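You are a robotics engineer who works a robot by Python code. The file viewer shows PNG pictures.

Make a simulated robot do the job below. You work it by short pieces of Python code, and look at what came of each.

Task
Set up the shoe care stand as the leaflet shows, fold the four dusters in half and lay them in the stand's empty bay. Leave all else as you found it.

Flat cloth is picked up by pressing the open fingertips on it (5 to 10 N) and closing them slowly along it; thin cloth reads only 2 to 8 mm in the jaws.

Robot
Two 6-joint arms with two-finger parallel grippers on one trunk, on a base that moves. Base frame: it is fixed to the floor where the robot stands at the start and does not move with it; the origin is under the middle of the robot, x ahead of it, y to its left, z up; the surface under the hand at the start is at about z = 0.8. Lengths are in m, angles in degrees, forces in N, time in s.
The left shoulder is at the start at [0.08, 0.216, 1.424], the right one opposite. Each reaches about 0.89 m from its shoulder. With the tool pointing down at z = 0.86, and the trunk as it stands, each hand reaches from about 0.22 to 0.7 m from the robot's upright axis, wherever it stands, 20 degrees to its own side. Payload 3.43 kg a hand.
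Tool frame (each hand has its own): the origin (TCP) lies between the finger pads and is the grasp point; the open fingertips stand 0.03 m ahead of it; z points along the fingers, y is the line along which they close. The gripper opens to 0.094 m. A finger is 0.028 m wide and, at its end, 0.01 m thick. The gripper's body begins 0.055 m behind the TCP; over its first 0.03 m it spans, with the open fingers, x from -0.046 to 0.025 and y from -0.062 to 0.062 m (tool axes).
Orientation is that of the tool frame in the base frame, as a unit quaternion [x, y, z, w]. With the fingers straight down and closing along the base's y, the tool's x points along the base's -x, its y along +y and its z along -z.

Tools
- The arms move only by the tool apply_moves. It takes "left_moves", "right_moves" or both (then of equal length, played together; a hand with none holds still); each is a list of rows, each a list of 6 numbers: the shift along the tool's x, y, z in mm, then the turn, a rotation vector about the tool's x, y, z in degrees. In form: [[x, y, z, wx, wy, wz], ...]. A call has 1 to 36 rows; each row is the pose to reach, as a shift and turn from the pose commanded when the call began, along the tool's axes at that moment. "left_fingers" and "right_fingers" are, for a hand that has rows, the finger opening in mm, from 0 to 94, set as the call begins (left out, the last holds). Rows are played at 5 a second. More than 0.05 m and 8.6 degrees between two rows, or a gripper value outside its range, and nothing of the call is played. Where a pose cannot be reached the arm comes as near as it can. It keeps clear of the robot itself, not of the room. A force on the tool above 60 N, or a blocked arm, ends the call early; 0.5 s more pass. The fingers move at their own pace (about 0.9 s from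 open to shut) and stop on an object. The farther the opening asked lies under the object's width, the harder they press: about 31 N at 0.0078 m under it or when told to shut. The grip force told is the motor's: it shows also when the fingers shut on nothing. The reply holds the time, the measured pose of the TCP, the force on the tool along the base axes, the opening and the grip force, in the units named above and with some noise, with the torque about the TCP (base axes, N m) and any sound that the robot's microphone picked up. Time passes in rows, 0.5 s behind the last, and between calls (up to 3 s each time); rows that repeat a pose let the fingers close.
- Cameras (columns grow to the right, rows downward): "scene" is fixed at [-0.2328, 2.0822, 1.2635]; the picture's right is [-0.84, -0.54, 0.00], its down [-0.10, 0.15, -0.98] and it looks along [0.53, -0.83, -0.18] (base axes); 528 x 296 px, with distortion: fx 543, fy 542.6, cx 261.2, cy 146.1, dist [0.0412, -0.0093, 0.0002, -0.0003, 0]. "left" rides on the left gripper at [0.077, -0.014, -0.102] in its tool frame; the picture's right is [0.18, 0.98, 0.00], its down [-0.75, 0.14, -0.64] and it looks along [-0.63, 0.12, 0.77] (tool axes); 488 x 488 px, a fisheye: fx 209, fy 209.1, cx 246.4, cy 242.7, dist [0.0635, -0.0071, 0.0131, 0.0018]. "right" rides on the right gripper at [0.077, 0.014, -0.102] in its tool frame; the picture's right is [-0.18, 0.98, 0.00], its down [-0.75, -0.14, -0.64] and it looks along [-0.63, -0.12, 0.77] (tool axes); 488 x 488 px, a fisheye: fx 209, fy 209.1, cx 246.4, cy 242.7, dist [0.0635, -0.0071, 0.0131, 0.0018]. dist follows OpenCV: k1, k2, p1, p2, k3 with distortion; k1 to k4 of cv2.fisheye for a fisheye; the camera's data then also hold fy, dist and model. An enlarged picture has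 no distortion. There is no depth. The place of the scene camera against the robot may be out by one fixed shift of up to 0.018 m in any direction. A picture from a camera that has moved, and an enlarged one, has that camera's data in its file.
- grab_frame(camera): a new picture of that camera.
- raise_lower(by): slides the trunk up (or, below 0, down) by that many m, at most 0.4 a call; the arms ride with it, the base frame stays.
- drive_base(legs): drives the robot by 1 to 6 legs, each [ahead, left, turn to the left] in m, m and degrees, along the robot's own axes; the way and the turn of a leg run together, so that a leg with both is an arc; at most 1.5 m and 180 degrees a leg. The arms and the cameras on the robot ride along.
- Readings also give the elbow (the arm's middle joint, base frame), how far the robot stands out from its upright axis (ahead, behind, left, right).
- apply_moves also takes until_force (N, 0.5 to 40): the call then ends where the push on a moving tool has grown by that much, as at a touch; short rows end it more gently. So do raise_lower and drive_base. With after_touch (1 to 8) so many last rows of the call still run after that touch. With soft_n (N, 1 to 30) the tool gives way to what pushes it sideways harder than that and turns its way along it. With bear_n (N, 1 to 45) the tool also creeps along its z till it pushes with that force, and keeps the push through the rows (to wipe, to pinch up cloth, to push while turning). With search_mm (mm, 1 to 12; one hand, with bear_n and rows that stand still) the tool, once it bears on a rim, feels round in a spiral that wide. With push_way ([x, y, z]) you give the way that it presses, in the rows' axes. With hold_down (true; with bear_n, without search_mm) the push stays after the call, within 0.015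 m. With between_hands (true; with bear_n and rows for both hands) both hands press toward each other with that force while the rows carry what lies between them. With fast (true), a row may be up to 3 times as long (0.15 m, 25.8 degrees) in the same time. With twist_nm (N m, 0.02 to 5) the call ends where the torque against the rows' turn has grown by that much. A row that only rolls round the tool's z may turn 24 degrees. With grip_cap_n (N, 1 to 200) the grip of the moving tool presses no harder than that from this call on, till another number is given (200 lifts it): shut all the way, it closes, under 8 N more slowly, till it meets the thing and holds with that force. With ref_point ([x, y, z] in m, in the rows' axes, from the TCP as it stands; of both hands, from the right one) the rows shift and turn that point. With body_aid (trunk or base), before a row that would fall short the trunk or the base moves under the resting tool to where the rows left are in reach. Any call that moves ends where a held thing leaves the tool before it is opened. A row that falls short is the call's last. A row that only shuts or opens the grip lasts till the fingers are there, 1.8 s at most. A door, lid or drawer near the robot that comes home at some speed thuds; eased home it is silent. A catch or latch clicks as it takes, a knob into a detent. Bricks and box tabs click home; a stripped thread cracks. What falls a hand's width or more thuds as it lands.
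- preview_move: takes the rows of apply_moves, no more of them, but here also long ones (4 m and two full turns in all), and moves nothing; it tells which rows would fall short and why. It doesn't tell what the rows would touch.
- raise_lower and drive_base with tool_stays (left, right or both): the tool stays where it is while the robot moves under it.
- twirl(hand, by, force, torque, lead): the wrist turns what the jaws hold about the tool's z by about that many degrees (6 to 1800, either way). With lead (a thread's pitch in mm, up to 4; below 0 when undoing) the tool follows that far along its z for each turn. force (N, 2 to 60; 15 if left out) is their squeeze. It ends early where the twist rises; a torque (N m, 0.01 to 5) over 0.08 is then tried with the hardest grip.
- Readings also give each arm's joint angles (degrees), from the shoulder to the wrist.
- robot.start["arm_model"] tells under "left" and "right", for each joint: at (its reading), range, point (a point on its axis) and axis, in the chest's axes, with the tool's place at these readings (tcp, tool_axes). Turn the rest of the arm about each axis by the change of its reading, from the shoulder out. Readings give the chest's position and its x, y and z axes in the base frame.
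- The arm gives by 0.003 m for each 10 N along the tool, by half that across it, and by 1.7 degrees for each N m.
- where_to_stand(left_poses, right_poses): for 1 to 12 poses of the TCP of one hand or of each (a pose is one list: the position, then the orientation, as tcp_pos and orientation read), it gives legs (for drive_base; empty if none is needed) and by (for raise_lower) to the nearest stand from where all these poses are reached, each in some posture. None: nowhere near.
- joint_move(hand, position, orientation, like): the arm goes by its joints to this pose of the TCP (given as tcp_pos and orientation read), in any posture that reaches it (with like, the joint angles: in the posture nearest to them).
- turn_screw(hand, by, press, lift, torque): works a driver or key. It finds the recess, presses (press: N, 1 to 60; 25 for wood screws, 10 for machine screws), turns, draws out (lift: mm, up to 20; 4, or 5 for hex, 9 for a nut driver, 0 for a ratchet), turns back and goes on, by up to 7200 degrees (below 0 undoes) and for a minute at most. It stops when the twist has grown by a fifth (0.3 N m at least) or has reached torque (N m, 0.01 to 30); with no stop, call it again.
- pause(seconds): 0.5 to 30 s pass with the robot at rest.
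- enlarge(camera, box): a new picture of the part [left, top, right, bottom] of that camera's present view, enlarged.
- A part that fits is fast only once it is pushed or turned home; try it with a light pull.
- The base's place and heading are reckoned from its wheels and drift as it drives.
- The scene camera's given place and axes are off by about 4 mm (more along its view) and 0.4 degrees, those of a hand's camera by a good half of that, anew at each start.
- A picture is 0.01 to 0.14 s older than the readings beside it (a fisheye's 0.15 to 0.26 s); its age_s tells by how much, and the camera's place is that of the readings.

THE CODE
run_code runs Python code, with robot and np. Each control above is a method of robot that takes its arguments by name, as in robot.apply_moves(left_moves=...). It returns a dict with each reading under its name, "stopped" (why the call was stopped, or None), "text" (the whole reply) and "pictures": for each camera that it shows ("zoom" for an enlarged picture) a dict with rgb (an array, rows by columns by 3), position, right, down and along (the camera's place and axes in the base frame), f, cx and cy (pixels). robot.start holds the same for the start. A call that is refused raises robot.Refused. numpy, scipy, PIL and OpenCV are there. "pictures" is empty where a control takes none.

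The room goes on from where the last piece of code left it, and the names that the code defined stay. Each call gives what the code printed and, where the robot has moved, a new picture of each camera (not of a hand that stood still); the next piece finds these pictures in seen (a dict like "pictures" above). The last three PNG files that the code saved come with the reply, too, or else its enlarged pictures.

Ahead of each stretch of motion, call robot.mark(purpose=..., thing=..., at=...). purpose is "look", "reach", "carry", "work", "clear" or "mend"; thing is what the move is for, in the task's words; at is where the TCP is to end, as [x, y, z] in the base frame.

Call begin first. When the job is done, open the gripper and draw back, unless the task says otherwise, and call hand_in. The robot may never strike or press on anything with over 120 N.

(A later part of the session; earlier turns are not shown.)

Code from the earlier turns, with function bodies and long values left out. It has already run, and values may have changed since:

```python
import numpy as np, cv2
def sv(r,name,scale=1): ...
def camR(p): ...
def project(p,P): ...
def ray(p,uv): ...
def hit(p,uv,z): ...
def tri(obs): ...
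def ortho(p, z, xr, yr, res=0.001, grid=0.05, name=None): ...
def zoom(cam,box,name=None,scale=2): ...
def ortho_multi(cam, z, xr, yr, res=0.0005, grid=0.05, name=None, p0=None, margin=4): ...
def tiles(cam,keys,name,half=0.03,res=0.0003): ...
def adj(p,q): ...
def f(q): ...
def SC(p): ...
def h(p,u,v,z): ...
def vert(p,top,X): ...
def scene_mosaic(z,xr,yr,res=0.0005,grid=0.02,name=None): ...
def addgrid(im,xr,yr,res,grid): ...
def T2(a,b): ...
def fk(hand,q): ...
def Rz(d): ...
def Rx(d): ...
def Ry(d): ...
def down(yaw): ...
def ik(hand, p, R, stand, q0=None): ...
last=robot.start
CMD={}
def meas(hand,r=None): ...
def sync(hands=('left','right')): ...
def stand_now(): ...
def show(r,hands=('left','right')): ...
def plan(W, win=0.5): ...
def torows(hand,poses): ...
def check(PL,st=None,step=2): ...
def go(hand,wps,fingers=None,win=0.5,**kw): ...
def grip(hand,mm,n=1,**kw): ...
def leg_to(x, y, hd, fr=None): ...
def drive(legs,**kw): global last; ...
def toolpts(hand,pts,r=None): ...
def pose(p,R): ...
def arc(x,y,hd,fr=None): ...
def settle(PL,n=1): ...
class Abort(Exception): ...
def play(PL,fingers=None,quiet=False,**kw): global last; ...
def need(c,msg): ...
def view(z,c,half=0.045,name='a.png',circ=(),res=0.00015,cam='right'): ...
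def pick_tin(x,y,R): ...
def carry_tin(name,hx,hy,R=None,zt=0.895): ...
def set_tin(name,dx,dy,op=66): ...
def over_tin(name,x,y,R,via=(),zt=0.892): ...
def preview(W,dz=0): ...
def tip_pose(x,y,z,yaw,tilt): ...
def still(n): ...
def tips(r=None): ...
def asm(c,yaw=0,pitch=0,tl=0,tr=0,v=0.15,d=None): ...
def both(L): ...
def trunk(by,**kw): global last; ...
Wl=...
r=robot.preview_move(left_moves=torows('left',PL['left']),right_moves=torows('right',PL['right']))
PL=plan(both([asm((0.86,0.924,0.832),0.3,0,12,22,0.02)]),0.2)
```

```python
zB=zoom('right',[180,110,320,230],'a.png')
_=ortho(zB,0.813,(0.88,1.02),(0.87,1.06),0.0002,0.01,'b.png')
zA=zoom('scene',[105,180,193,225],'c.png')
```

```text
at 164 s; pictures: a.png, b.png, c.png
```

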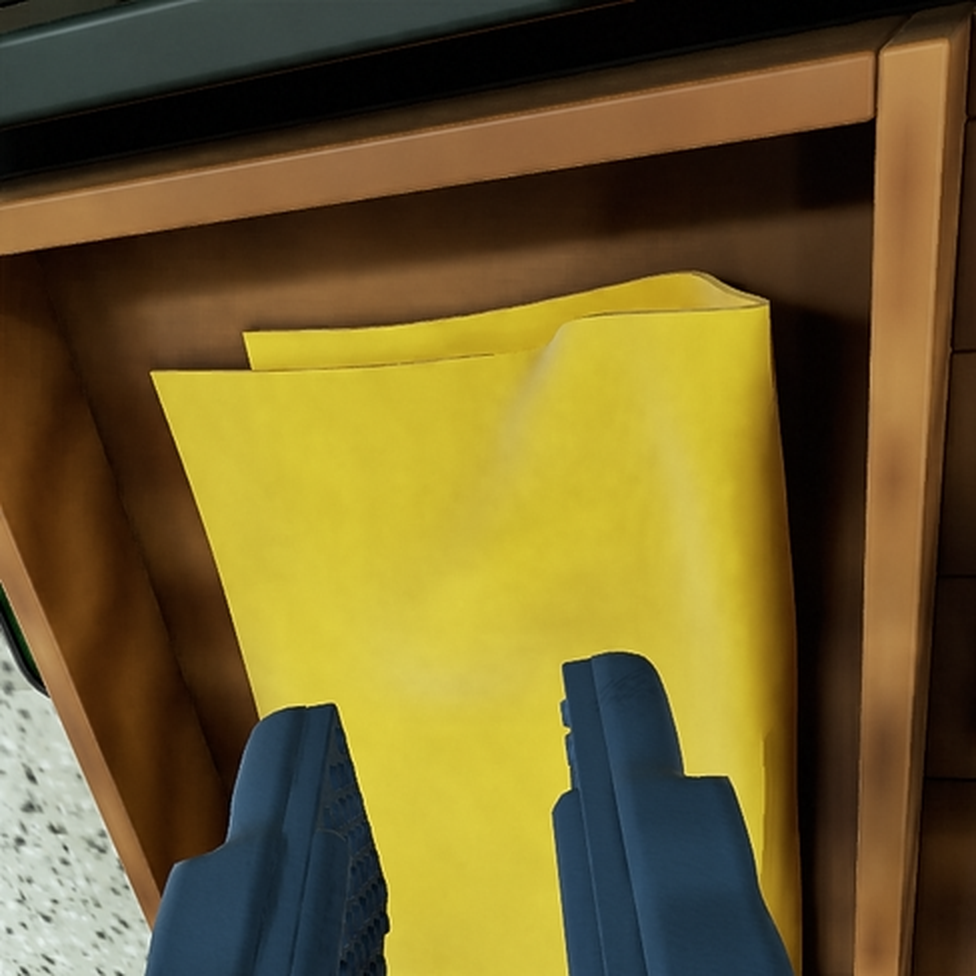

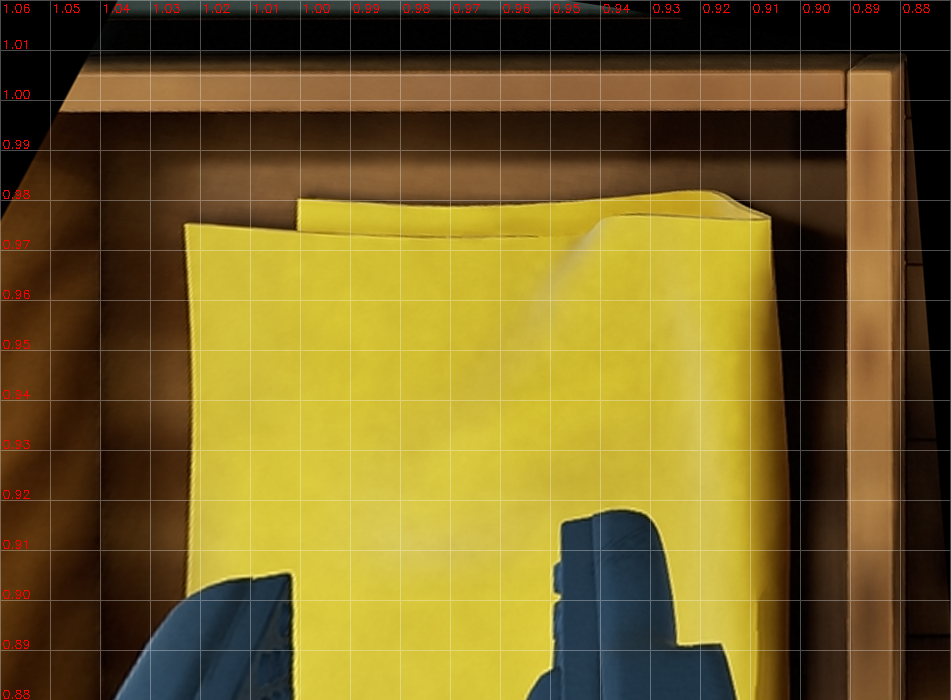

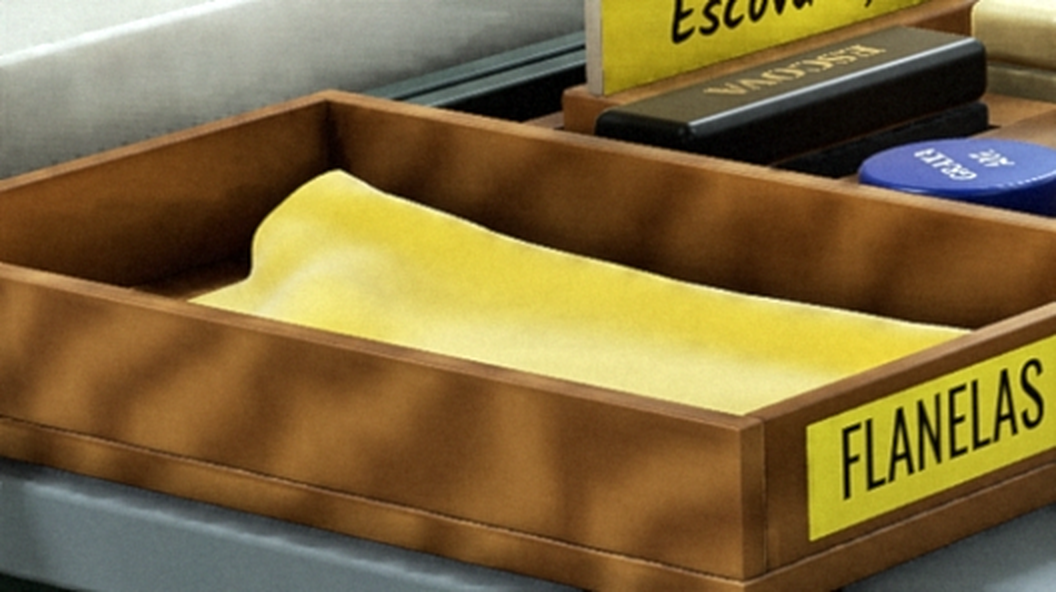

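```python
robot.mark(purpose='reach',thing='orange duster',at=[0.655,0.605,0.832])
D=0.18
DY=0.216
PL=plan(both([asm((0.72,0.875,0.905),0,0,5,10,0.18),asm((0.59,0.83,0.89),0,0,0,0,0.18),asm((0.566,0.605+DY,0.862),0,0,0,0,0.1)]),0.6); check(PL)
def pv(PL):
    r=robot.preview_move(left_moves=torows('left',PL['left'][:36]),right_moves=torows('right',PL['right'][:36])); print(r['text']); need('every row' in r['text'],'preview')
pv(PL)
play(PL,{'left':56,'right':56})
drive([arc(0.2415,0.686-DY,37.8)])
```

```text
check left 13 rows; worst 0.0 qmin [ -54.   -6.    0.   46.  -11. -108.    3.] qmax [-41.  43.   0. 110.   0. -90.  16.] elbow zmin 1.06
check right 13 rows; worst 0.0 qmin [ -12.   -3.    0.   52.   -0. -106. -154.] qmax [  10.   39.    0.  107.   19.  -81. -131.] elbow zmin 1.06
every row is in reach
t=167.1 stopped=None base=[0.2415, 0.6861, 37.8] chest=[0.242 0.688 1.423]
 left p=[0.4753 0.8211 0.8917] ypr=[0.  0.  0.1] F=[1.4, 1.5, 0.5] open=0.0564 grip=0.0 q=[-53.8, -6.4, 0.0, 109.8, -0.1, -103.4, 15.9]
 right p=[0.6552 0.8223 0.892 ] ypr=[179.5  -0.   -0.3] F=[2.1, -0.6, 0.2] open=0.0557 grip=0.1 q=[-11.7, -3.0, 0.0, 106.5, 0.2, -103.2, -130.0]
  ! left joints allow a turn about the tool's z of: [180.0, -150.0]
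  ! right joints allow a turn about the tool's z of: [300.0, -40.0]
t=169.6 stopped=None base=[0.2432, 0.4721, 37.6] chest=[0.245 0.473 1.423]
 left p=[0.4791 0.6059 0.8916] ypr=[-0.3  0.   0.2] F=[2.2, 1.5, -0.5] open=0.0564 grip=0.0 q=[-53.7, -6.3, 0.0, 109.7, -0.1, -103.4, 15.8]
 right p=[0.6588 0.6059 0.8924] ypr=[179.2  -0.   -0.3] F=[1.4, 0.7, -0.6] open=0.0557 grip=0.2 q=[-11.7, -3.0, 0.0, 106.5, 0.2, -103.2, -130.0]
at 170 s; pictures: scene, right, left
```

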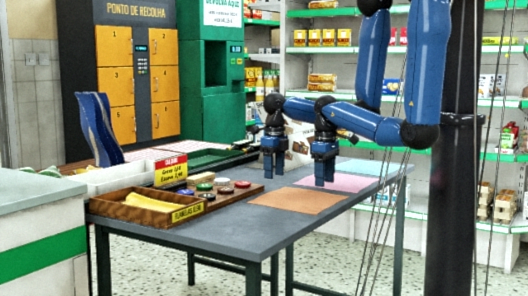

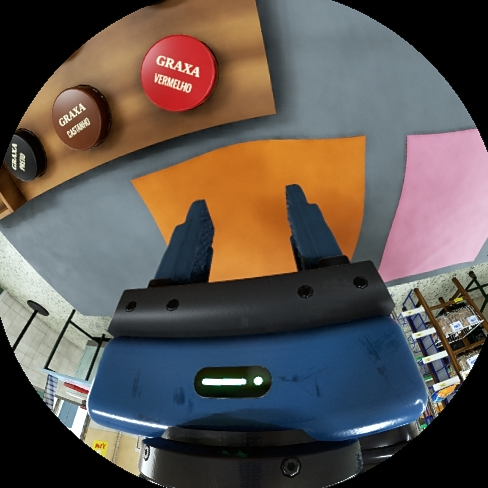

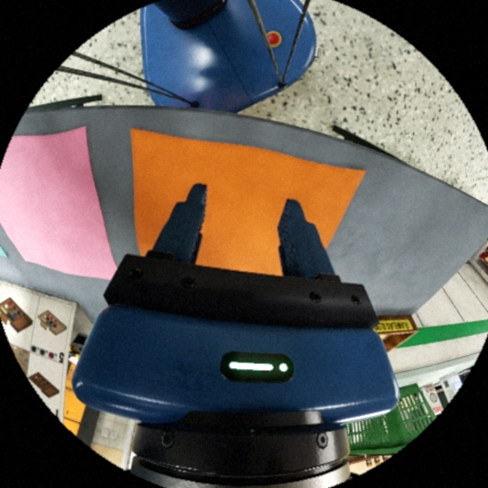

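```python
_=ortho_multi('right',0.8015,(0.56,0.80),(0.44,0.78),0.0004,0.02,'a.png')
_=ortho_multi('left',0.8015,(0.40,0.60),(0.44,0.78),0.0004,0.02,'b.png')
L5=seen['left']
zz=zoom('left',[40,0,400,160])
im=ortho(zz,0.2,(-0.2,0.7),(-0.3,1.2),0.0015,0.1,'c.png')
```

```text
at 170 s; pictures: a.png, b.png, c.png
```

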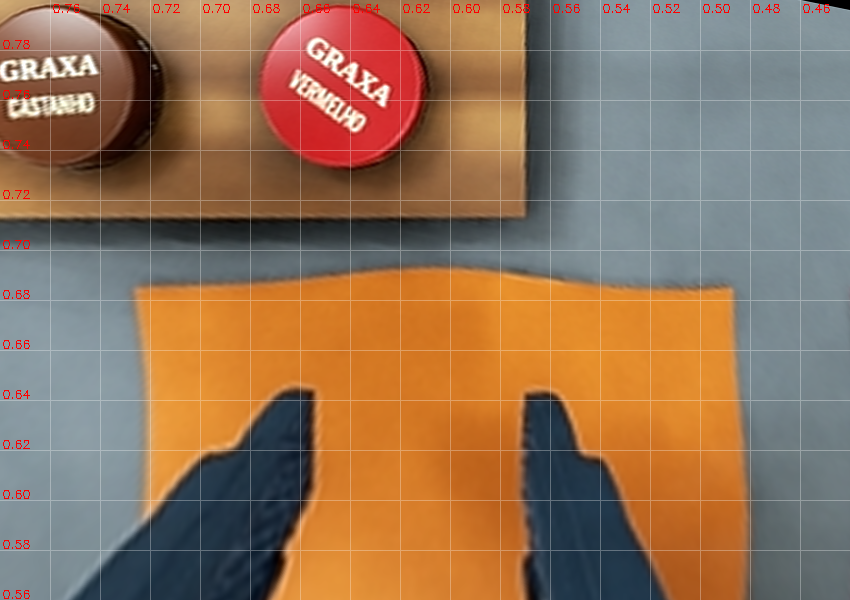

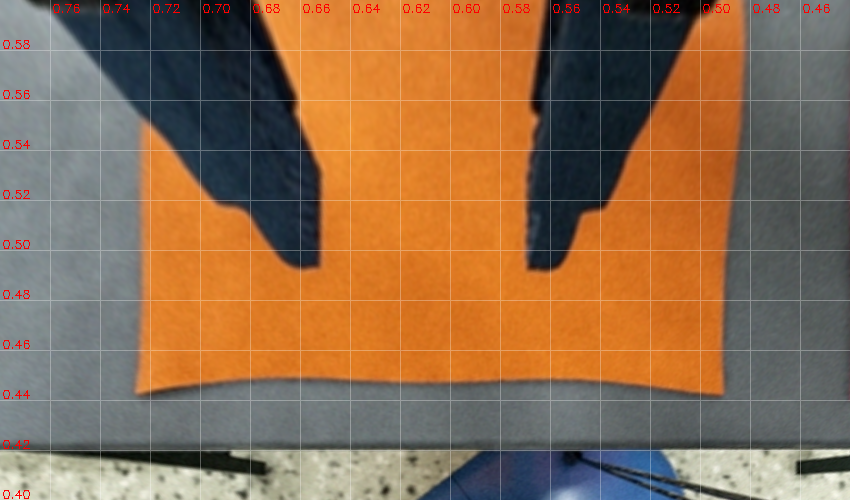

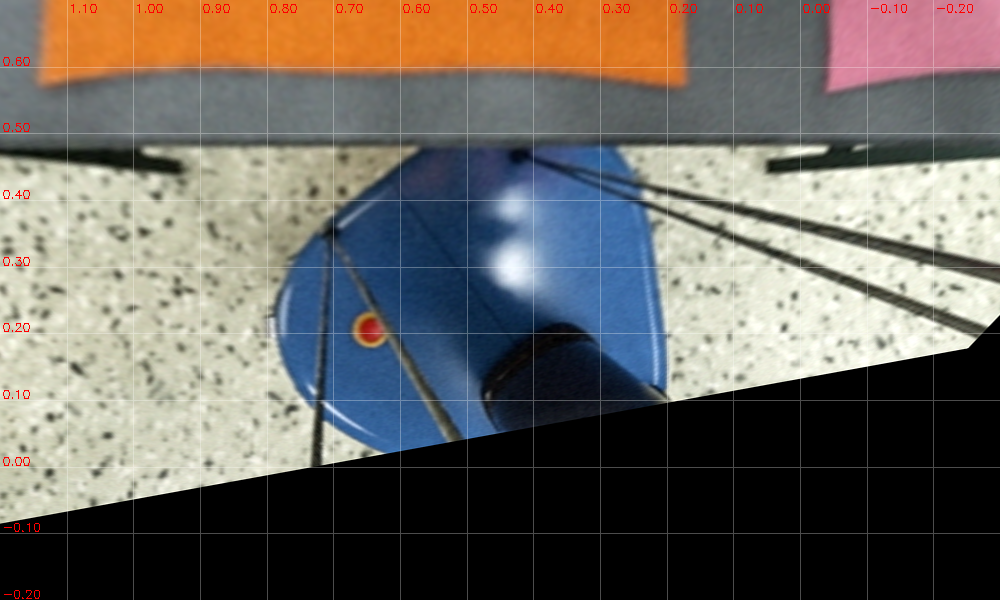

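```python
def pinch(name,cx,cy,yaw,force=8):
    global ZC
    PL=plan(both([asm((cx,cy,0.825),yaw,v=0.07,d=0.18),asm((cx,cy,0.806),yaw,v=0.035,d=0.18)]),0.3)
    play(PL,quiet=True)
    robot.mark(purpose='work',thing='pinch up the %s duster along its middle to fold it'%name,at=list(CMD['right'][0]-[0,0,0.005]))
    play(still(7),bear_n=force)
    play(still(6),{'left':0,'right':0},bear_n=force,grip_cap_n=7.5)
    _=ortho_multi('right',0.8015,(cx-0.01,cx+0.15),(cy-0.13,cy+0.13),0.0004,0.02,'a.png')
    _=ortho_multi('left',0.8015,(cx-0.15,cx+0.01),(cy-0.13,cy+0.13),0.0004,0.02,'b.png')
pinch('orange',0.570,0.6092,-1)
```

```text
t=172.9 stopped=None base=[0.2432, 0.4722, 37.6] chest=[0.244 0.474 1.423]
 left p=[0.4798 0.6115 0.8314] ypr=[-0.9  0.   0.1] F=[-0.3, 2.9, 9.2] open=0.0564 grip=0.1 q=[-52.7, -6.5, 0.0, 99.1, 0.0, -92.6, 14.4]
 right p=[0.6597 0.6086 0.8313] ypr=[179.2   0.3  -0. ] F=[0.8, -1.4, 8.3] open=0.0557 grip=0.0 q=[-11.9, -2.8, 0.0, 95.2, -0.2, -92.2, -129.8]
  ! left joints allow a turn about the tool's z of: [180.0, -150.0]
  ! right joints allow a turn about the tool's z of: [300.0, -40.0]
t=179.0 stopped=None base=[0.2432, 0.4722, 37.6] chest=[0.244 0.474 1.423]
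 left p=[0.4805 0.6117 0.8314] ypr=[-1.1 -0.1 -0.1] F=[-0.6, 3.4, 7.9] open=0.0025 grip=15.3 q=[-52.6, -6.5, 0.0, 99.0, 0.1, -92.5, 13.9]
 right p=[0.6601 0.6092 0.8313] ypr=[179.    0.2  -0. ] F=[2.1, -0.9, 9.6] open=0.0101 grip=8.0 q=[-11.9, -2.6, 0.0, 95.0, -0.1, -92.4, -129.6]
  ! left joints allow a turn about the tool's z of: [180.0, -150.0]
  ! right joints allow a turn about the tool's z of: [300.0, -40.0]
at 179 s; pictures: scene, right, left, a.png, b.png
```

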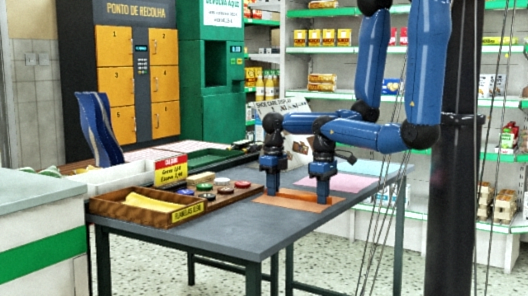

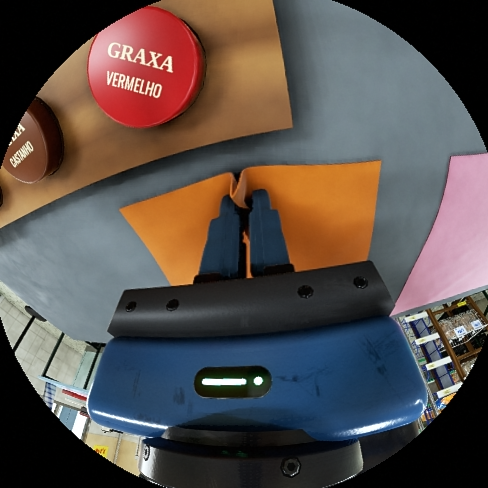

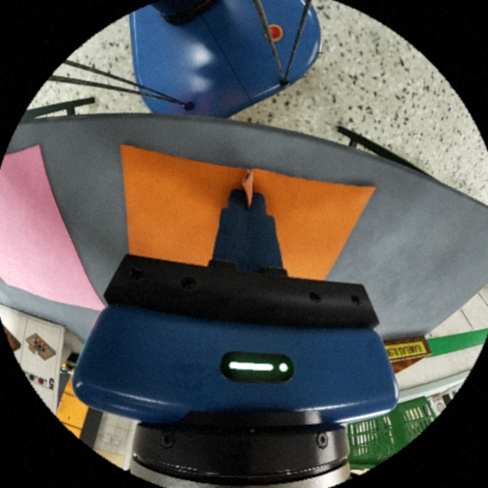

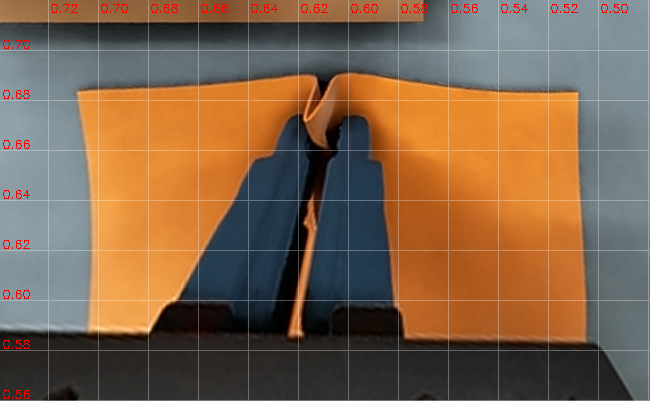

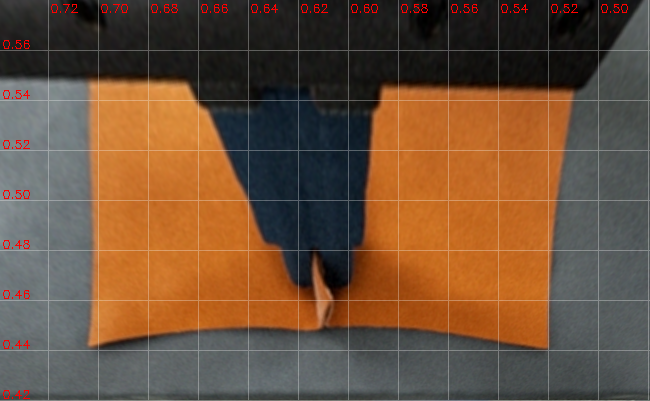

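```python
def lift(dz=0.118):
    play(still(1),{'left':0,'right':0},grip_cap_n=22,quiet=True)
    pl,Rl=CMD['left']; pr,Rr=CMD['right']
    for h_ in CMD: CMD[h_]=(CMD[h_][0]-[0,0,0.004],CMD[h_][1])
    PL=plan({'left':[(pl+[0,0,0.03],Rl,0.05),(pl+[0,0,dz],Rl,0.09)],'right':[(pr+[0,0,0.03],Rr,0.05),(pr+[0,0,dz],Rr,0.09)]},win=0.4)
    play(PL); sync()
lift()
zq=zoom('scene',[230,140,370,230],'a.png')
```

```text
t=182.6 stopped=None base=[0.2432, 0.4722, 37.6] chest=[0.245 0.474 1.423]
 left p=[0.4803 0.6122 0.9501] ypr=[-1.1 -0.1  0. ] F=[0.6, 1.2, -2.1] open=0.0023 grip=18.6 q=[-52.7, -4.5, 0.0, 118.6, 0.0, -114.0, 14.0]
 right p=[0.6607 0.6087 0.9498] ypr=[178.9   0.3  -0. ] F=[1.0, -0.6, -2.2] open=0.0087 grip=20.0 q=[-11.9, -0.7, 0.0, 114.5, -0.2, -113.7, -129.5]
  ! left joints allow a turn about the tool's z of: [180.0, -150.0]
  ! right joints allow a turn about the tool's z of: [300.0, -40.0]
at 183 s; pictures: scene, right, left, a.png
```

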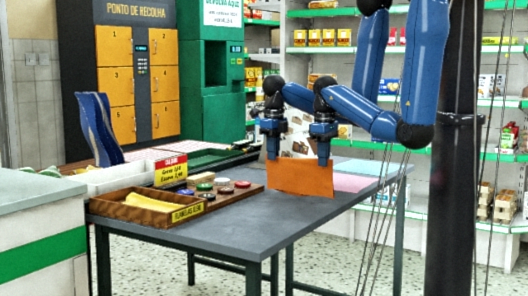

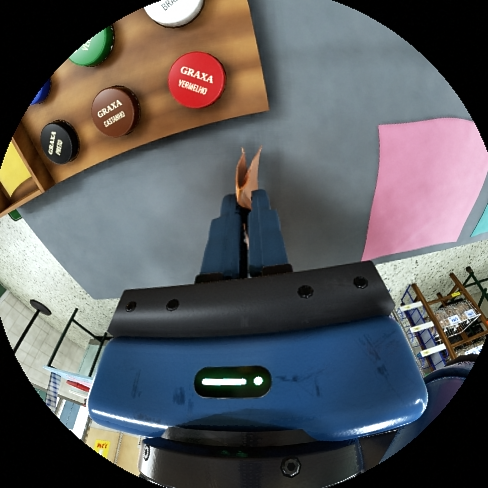

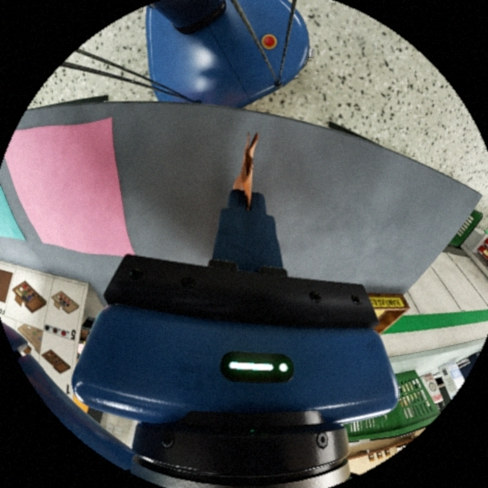

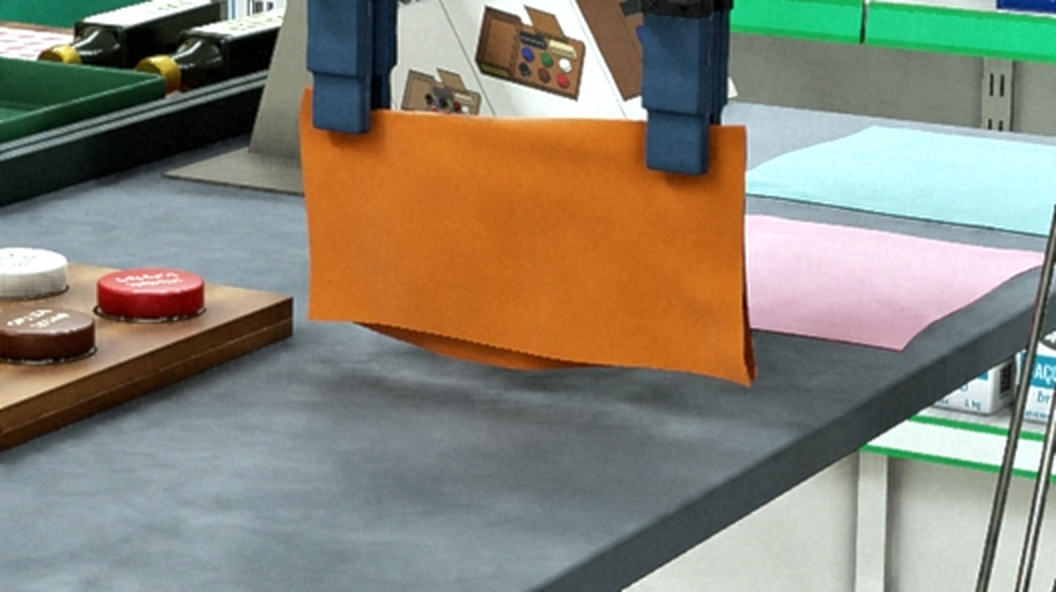

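```python
robot.mark(purpose='carry',thing='folded orange duster into the bay',at=[0.95,0.913,0.865])
drive([arc(0.2415,0.686,37.8)])
def to_bay(bx=0.86,by=1.02,z=1.012):
    global D
    tl,tr=tips(); D=np.linalg.norm(tr-tl); c=(tl+tr)/2
    Wc=both([asm((c[0]+0.02,c[1]+0.02,0.972),0,-10,0,5,0.1),asm((0.72,(c[1]+by)/2+0.015,0.99),0,-9,5,20,0.15),asm((bx,by,z),0.3,0,10,33,0.13)])
    PL=plan(Wc,0.6); check(PL); pv(PL); play(settle(PL,1))
    _=ortho_multi('right',0.8445,(0.90,1.03),(0.86,1.07),0.0003,0.01,'a.png')
    _=ortho_multi('left',0.8445,(0.69,0.82),(0.86,1.07),0.0003,0.01,'b.png')
    return zoom('scene',[80,125,210,225],'c.png')
zA=to_bay()
```

```text
t=186.0 stopped=None base=[0.2454, 0.6887, 37.5] chest=[0.246 0.687 1.423]
 left p=[0.4813 0.8226 0.95  ] ypr=[-1.1 -0.1 -0.2] F=[2.3, 0.2, -0.3] open=0.0023 grip=18.4 q=[-52.8, -4.4, 0.0, 118.6, 0.0, -114.0, 14.1]
 right p=[0.6618 0.8192 0.9492] ypr=[ 1.789e+02 -1.000e-01  0.000e+00] F=[-0.5, -0.3, -1.0] open=0.0087 grip=19.8 q=[-11.6, -0.7, 0.0, 114.5, 0.2, -113.7, -129.7]
check left 19 rows; worst 0.0 qmin [ -53.   -5.    0.   61.  -10. -114.   -9.] qmax [ -31.   45.    0.  124.    0. -105.   14.] elbow zmin 1.06
check right 19 rows; worst 0.0 qmin [ -13.   -1.    0.   52.   -4. -115. -148.] qmax [   5.   46.    0.  122.   28.  -80. -130.] elbow zmin 1.06
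every row is in reach
t=191.2 stopped=None base=[0.2454, 0.6884, 37.5] chest=[0.246 0.684 1.423]
 left p=[0.7702 1.012  1.0424] ypr=[ 0.3 -0.  10.2] F=[-1.1, 1.0, 0.4] open=0.0023 grip=18.4 q=[-30.5, 44.6, 0.0, 61.6, -10.5, -104.7, -9.5]
 right p=[0.9504 1.0018 1.0379] ypr=[-179.9   -0.2  -33. ] F=[-0.1, 0.1, -0.9] open=0.0083 grip=21.9 q=[4.6, 46.3, 0.0, 52.1, 27.8, -80.5, -147.5]
  ! left joints allow a turn about the tool's z of: [160.0, -180.0]
  ! right joints allow a turn about the tool's z of: [320.0, -20.0]
at 192 s; pictures: scene, right, left, a.png, b.png, c.png
```

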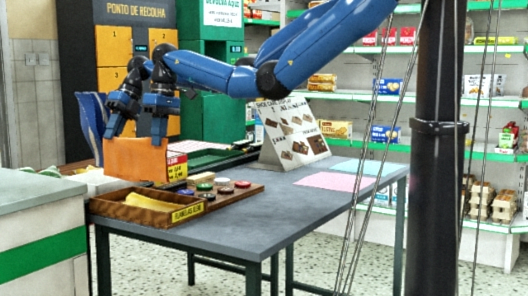

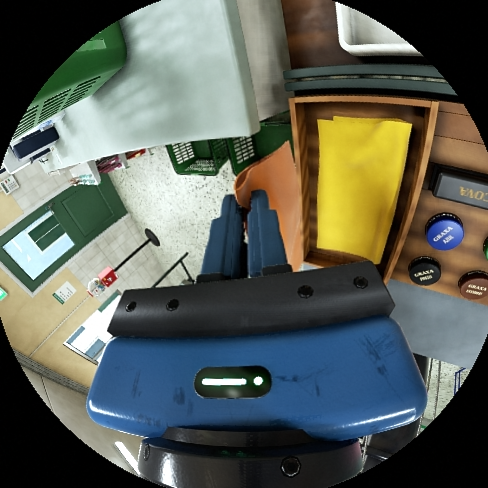

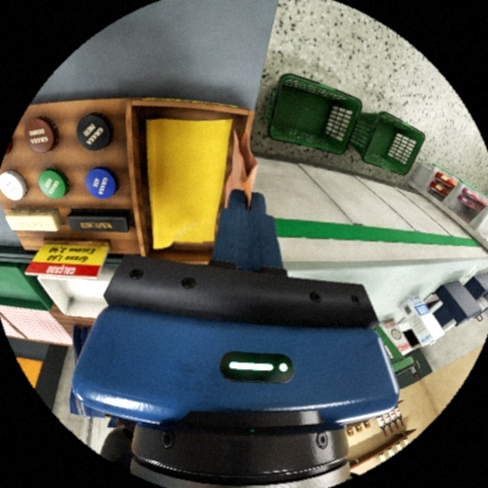

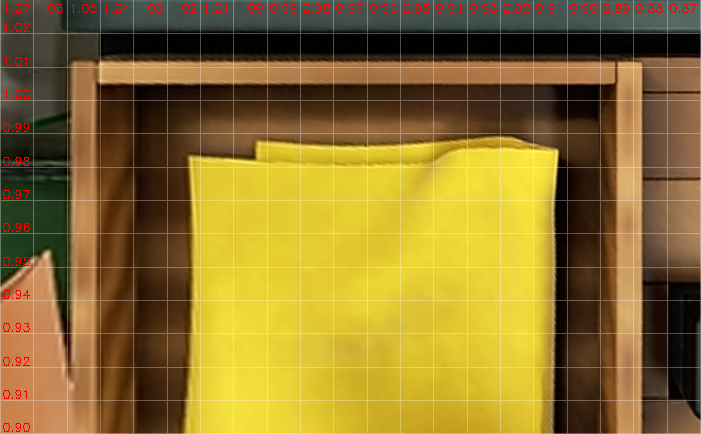

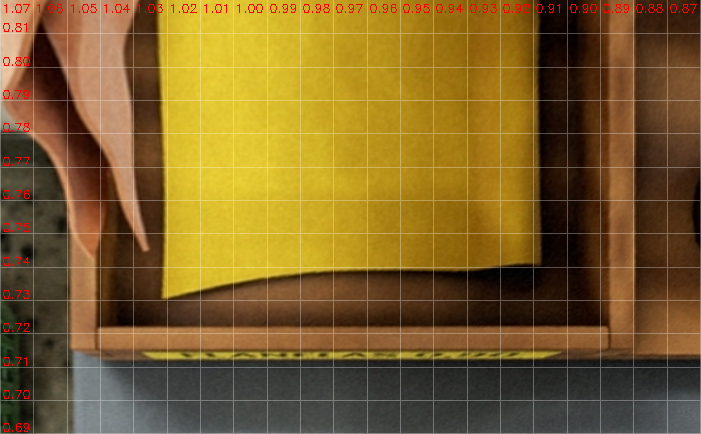

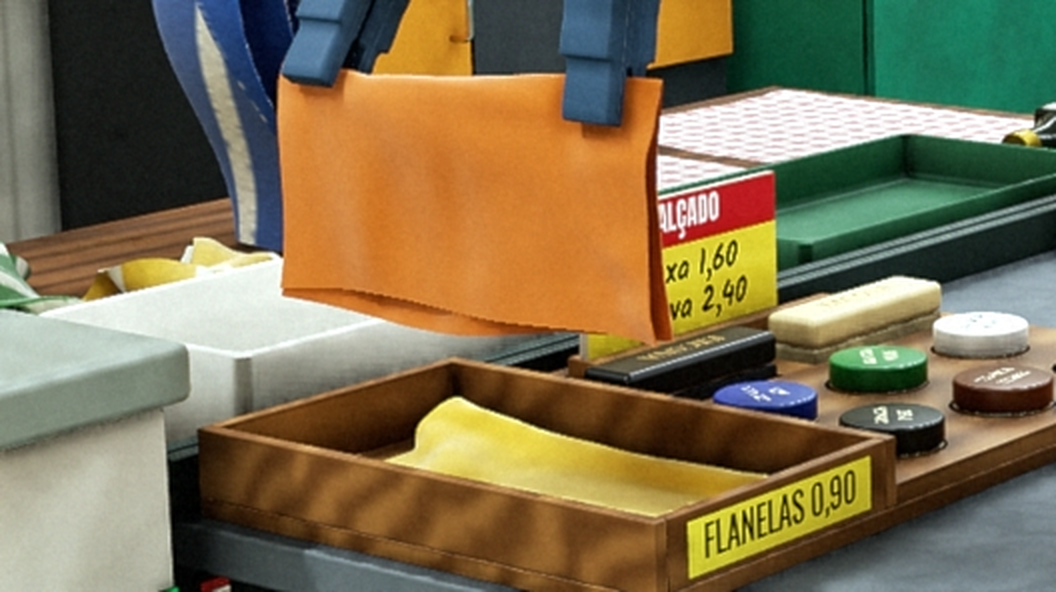

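```python
def lay(bx,pts,yaw=0.3):
    tl=[10,10,12,12]; tr=[32,28,24,22]; v=[0.05,0.055,0.05,0.04]
    PL=plan(both([asm((bx,y,z),yaw,0,tl[i],tr[i],v[i]) for i,(y,z) in enumerate(pts)]),0.4); check(PL); pv(PL)
    play(PL); print(tips())
    _=ortho_multi('right',0.82,(0.90,1.02),(0.87,1.06),0.0003,0.01,'a.png')
    _=ortho_multi('left',0.82,(0.70,0.82),(0.87,1.06),0.0003,0.01,'b.png')
    return zoom('scene',[80,150,220,235],'c.png')
trunk(-0.08)
zA=lay(0.862,[(1.012,0.912),(0.975,0.873),(0.942,0.846),(0.930,0.838)])
```

```text
t=193.3 stopped=None base=[0.2455, 0.6884, 37.5] chest=[0.246 0.684 1.344]
 left p=[0.7705 1.0116 0.9631] ypr=[ 0.3 -0.  10.2] F=[0.6, 2.9, 0.1] open=0.0023 grip=18.5 q=[-30.6, 44.7, 0.0, 61.5, -10.5, -104.7, -9.4]
 right p=[0.9507 1.0022 0.9583] ypr=[-1.8e+02 -1.0e-01 -3.3e+01] F=[1.9, -0.2, 0.0] open=0.0083 grip=21.6 q=[4.6, 46.4, 0.0, 52.0, 27.7, -80.4, -147.5]
check left 16 rows; worst 0.0 qmin [ -40.   43.    0.   46.  -12. -104.   -9.] qmax [-31.  45.   0.  61. -10. -90.   3.] elbow zmin 1.10
check right 16 rows; worst 0.0 qmin [   5.   41.    0.   48.   20.  -80. -154.] qmax [   9.   46.    0.   52.   28.  -78. -148.] elbow zmin 1.10
every row is in reach
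t=198.2 stopped=None base=[0.2454, 0.6884, 37.5] chest=[0.246 0.684 1.344]
 left p=[0.7718 0.9235 0.8668] ypr=[ 0.3 -0.  11.7] F=[0.8, 1.1, 1.3] open=0.0023 grip=18.7 q=[-39.5, 43.5, 0.0, 46.2, -11.7, -90.2, 2.4]
 right p=[0.9522 0.9195 0.8659] ypr=[-1.794e+02  1.000e-01 -2.230e+01] F=[0.5, 0.7, -0.9] open=0.0083 grip=22.5 q=[8.7, 41.2, 0.0, 48.4, 19.8, -79.2, -153.7]
  ! left joints allow a turn about the tool's z of: [170.0, -170.0]
  ! right joints allow a turn about the tool's z of: [320.0, -10.0]
[array([0.77178165, 0.92958673, 0.83742397]), array([0.95214208, 0.93086413, 0.83813576])]
at 198 s; pictures: scene, right, left, a.png, b.png, c.png
```

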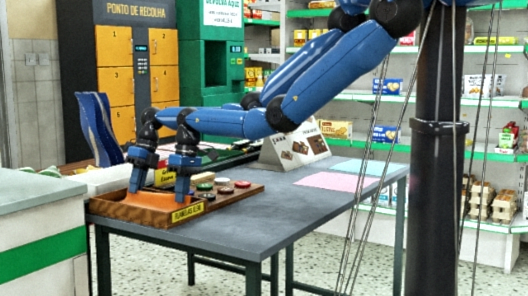

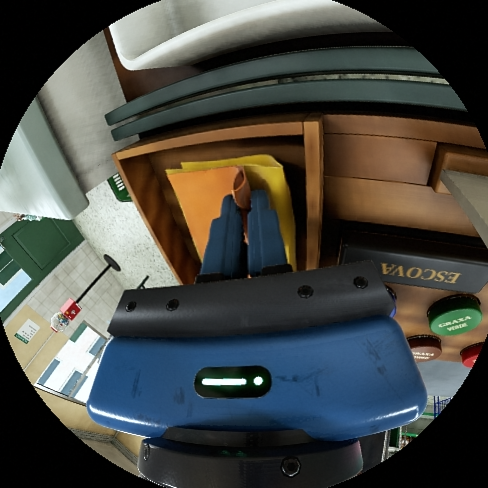

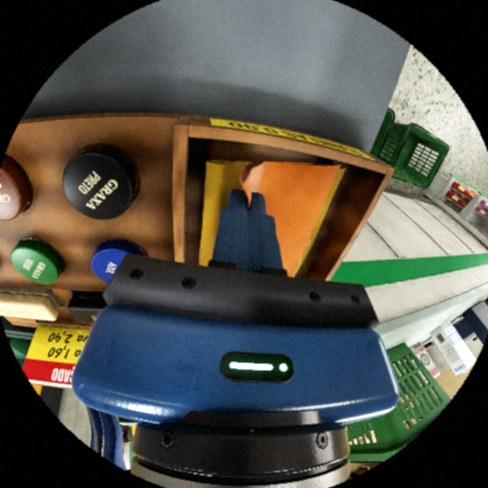

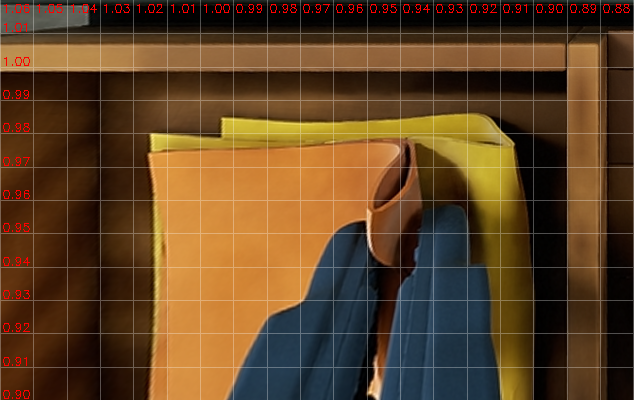

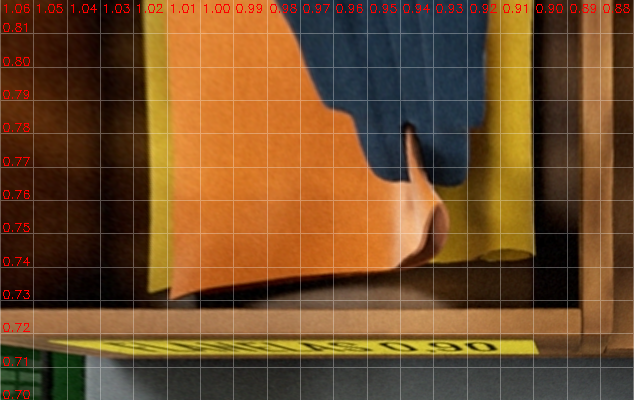

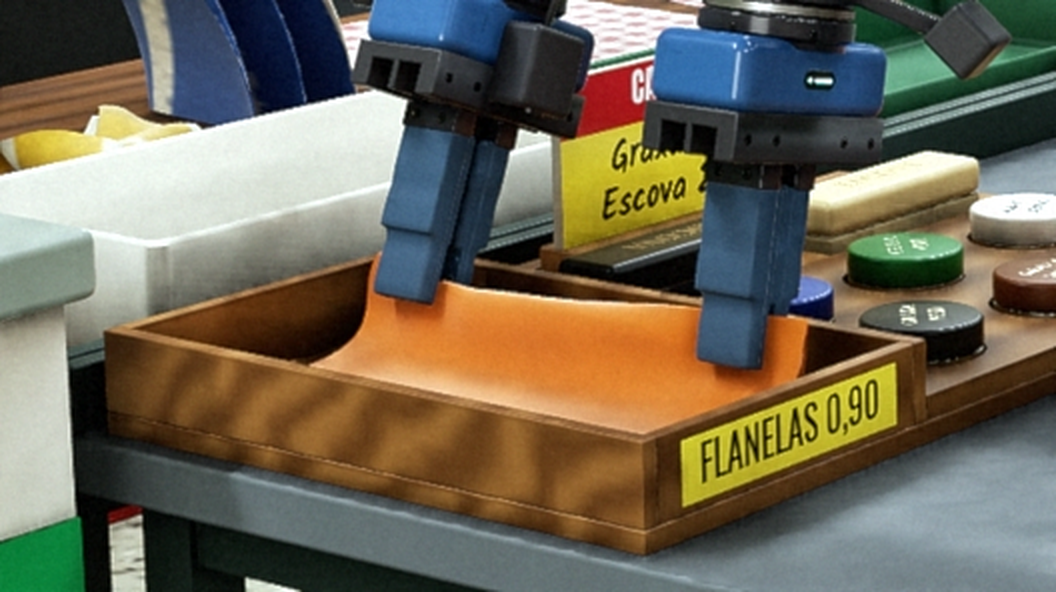

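```python
def release(name,bx,y,z,op=25,dy=-0.012,dz=0.014,yaw=0.3):
    robot.mark(purpose='clear',thing=name+' duster',at=[bx+0.09,y+dy-0.011,z+dz+0.108])
    PL=plan(both([asm((bx,y,z+0.002),yaw,0,12,22,0.006),asm((bx,y+dy,z+dz),yaw,0,12,22,0.03)]),0.2)
    play(PL,{'left':op,'right':op})
    trunk(0.08)
    zoom('scene',[95,175,200,230],'c.png')
    _=ortho_multi('right',0.82,(0.88,1.02),(0.87,1.06),0.00025,0.01,'a.png')
    _=ortho_multi('left',0.82,(0.70,0.84),(0.87,1.06),0.00025,0.01,'b.png')
release('orange',0.862,0.930,0.838)
```

```text
t=200.3 stopped=None base=[0.2454, 0.6884, 37.5] chest=[0.246 0.684 1.344]
 left p=[0.7711 0.912  0.8809] ypr=[ 0.3 -0.  11.7] F=[-0.7, 1.0, -0.7] open=0.0253 grip=0.0 q=[-40.7, 43.2, 0.0, 49.4, -11.7, -93.2, 2.9]
 right p=[0.9519 0.9077 0.8797] ypr=[-179.5   -0.   -22.3] F=[1.0, 0.2, -1.7] open=0.0253 grip=0.0 q=[9.7, 39.5, 0.0, 54.0, 19.8, -83.3, -153.4]
  ! left joints allow a turn about the tool's z of: [170.0, -170.0]
  ! right joints allow a turn about the tool's z of: [320.0, -10.0]
t=201.8 stopped=None base=[0.2453, 0.6883, 37.5] chest=[0.246 0.684 1.423]
 left p=[0.7708 0.9109 0.9603] ypr=[ 0.3 -0.  11.7] F=[0.5, 1.8, -1.0] open=0.0253 grip=0.0 q=[-40.8, 43.1, 0.0, 49.6, -11.7, -93.4, 3.0]
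 right p=[0.9526 0.9073 0.9592] ypr=[-179.5   -0.   -22.3] F=[1.2, -0.9, -1.0] open=0.0253 grip=0.1 q=[9.8, 39.6, 0.0, 53.9, 19.8, -83.3, -153.4]
at 202 s; pictures: scene, right, left, c.png, a.png, b.png
```

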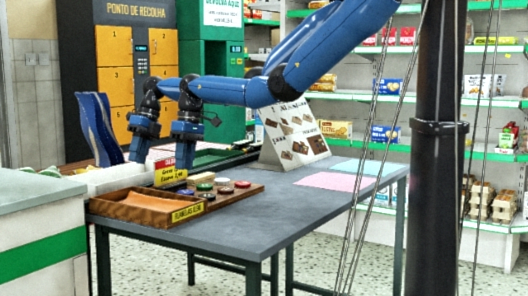

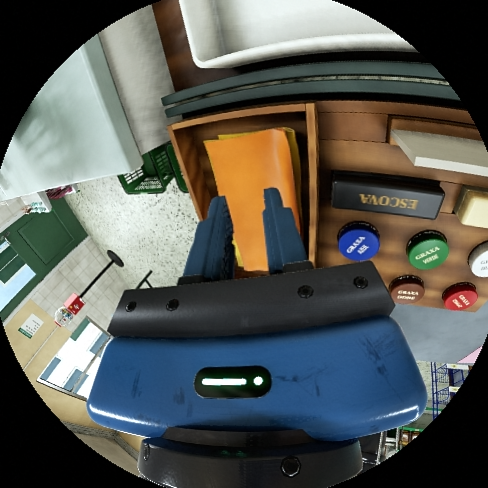

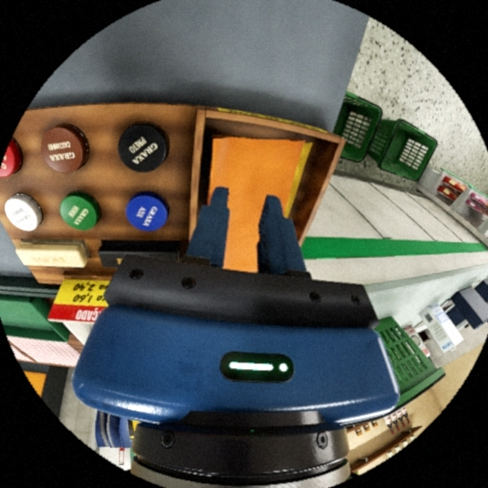

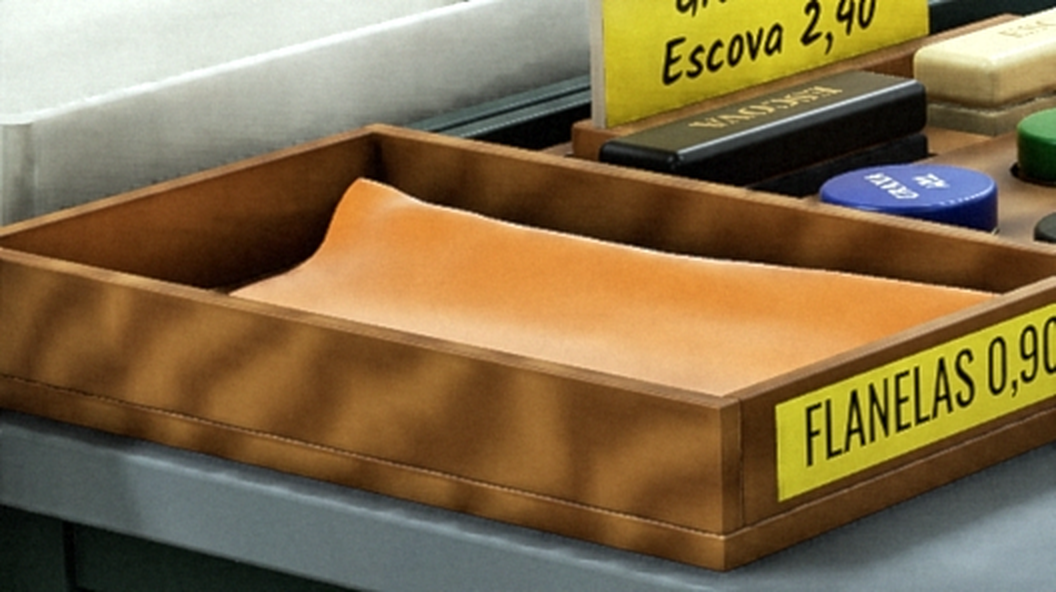

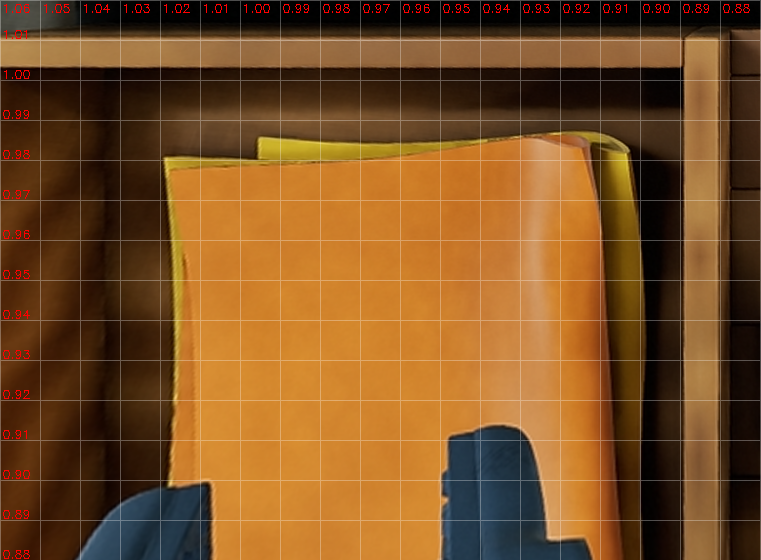

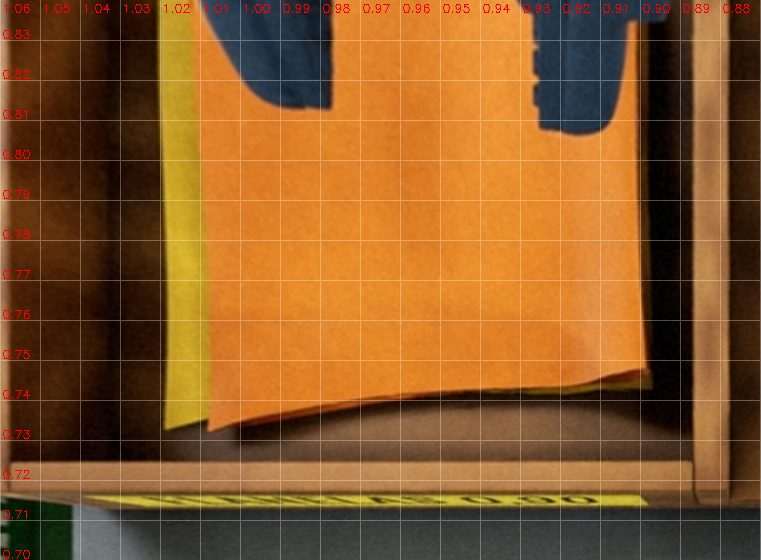

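```python
def goto_duster(name,cx,cy,bx,by,legs=None):
    global D
    D=0.18
    robot.mark(purpose='reach',thing=name+' duster',at=[cx,cy-0.09,0.832])
    b=last['robot x, y, heading']; rel=np.array([cx-bx,cy-by,0]); c=np.array([b[0],b[1],0])+Rz(b[2])@rel; yw=b[2]-90
    PL=plan(both([asm((0.76,0.925,0.925),yw*0.3,0,7,12,0.18),asm((c[0]+0.02,c[1]-0.005,0.895),yw*0.9,0,0,0,0.18),asm((c[0],c[1],0.862),yw,0,0,0,0.1)]),0.6); check(PL); pv(PL)
    play(PL,{'left':56,'right':56})
    drive(legs or [arc(bx,by,0)])
def sim_arc(fr,leg,pts):
    for s in np.linspace(0,1,6):
        th=np.radians(leg[2]*s); k=1 if abs(th)<1e-6 else np.sin(th/2)/(th/2)
        d=Rz(fr[2]+leg[2]*s/2)[:2,:2]@np.array(leg[:2])*s*k; p=np.array(fr[:2])+d; hd=fr[2]+leg[2]*s
        print(p.round(3),round(hd),[ (p+Rz(hd)[:2,:2]@np.array(q)).round(2) for q in pts])
sim_arc(last['robot x, y, heading'],arc(0.12,0.311,0),[(0.452,-0.125),(0.065,-0.134)])
goto_duster('pink',0.572,0.311,0.12,0.311)
def look_y(cx,cy):
    _=ortho_multi('right',0.8015,(cx-0.16,cx+0.16),(cy-0.17,cy+0.03),0.0004,0.02,'a.png')
    _=ortho_multi('left',0.8015,(cx-0.16,cx+0.16),(cy-0.03,cy+0.17),0.0004,0.02,'b.png')
look_y(0.572,0.311)
```

```text
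[0.245 0.688] 38 [array([0.68, 0.86]), array([0.38, 0.62])]
[0.241 0.608] 30 [array([0.69, 0.73]), array([0.36, 0.52])]
[0.225 0.528] 22 [array([0.69, 0.59]), array([0.34, 0.43])]
[0.2   0.451] 15 [array([0.67, 0.45]), array([0.3 , 0.34])]
[0.164 0.379] 8 [array([0.63, 0.31]), array([0.25, 0.25])]
[0.12  0.311] 0 [array([0.57, 0.19]), array([0.19, 0.18])]
check left 13 rows; worst 0.0 qmin [ -41.    6.    0.   52.  -11. -106.  -72.] qmax [-18.  41.   0.  98.   0. -94.   2.] elbow zmin 1.07
check right 13 rows; worst 0.0 qmin [ -19.    6.    0.   56.   -0. -105. -152.] qmax [  9.  38.   0.  96.  19. -84. -71.] elbow zmin 1.07
every row is in reach
t=204.9 stopped=None base=[0.2454, 0.6884, 37.5] chest=[0.246 0.684 1.423]
 left p=[0.5494 1.0365 0.8931] ypr=[-52.4   0.2   0.3] F=[3.2, 0.9, 2.1] open=0.0564 grip=0.1 q=[-17.8, 6.0, 0.0, 96.4, -0.2, -102.1, -72.0]
 right p=[0.6583 0.8925 0.8914] ypr=[127.5   0.4  -0.2] F=[0.8, 0.6, -0.6] open=0.0564 grip=0.0 q=[-19.5, 6.5, 0.0, 95.4, -0.5, -102.0, -70.7]
  ! left joints allow a turn about the tool's z of: [100.0, -240.0]
  ! right joints allow a turn about the tool's z of: [240.0, -100.0]
t=208.1 stopped=None base=[0.1168, 0.3096, 0.5] chest=[0.119 0.314 1.423]
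 left p=[0.5731 0.4127 0.8926] ypr=[-89.7   0.3   0.2] F=[1.8, 0.4, 2.4] open=0.0564 grip=0.0 q=[-18.1, 6.2, 0.0, 96.2, -0.5, -102.2, -72.3]
 right p=[0.5739 0.2324 0.8917] ypr=[90.6  0.2 -0.1] F=[-0.1, 0.2, 0.4] open=0.0564 grip=0.1 q=[-19.3, 6.5, 0.0, 95.6, -0.2, -102.0, -70.9]
at 208 s; pictures: scene, right, left, a.png, b.png
```

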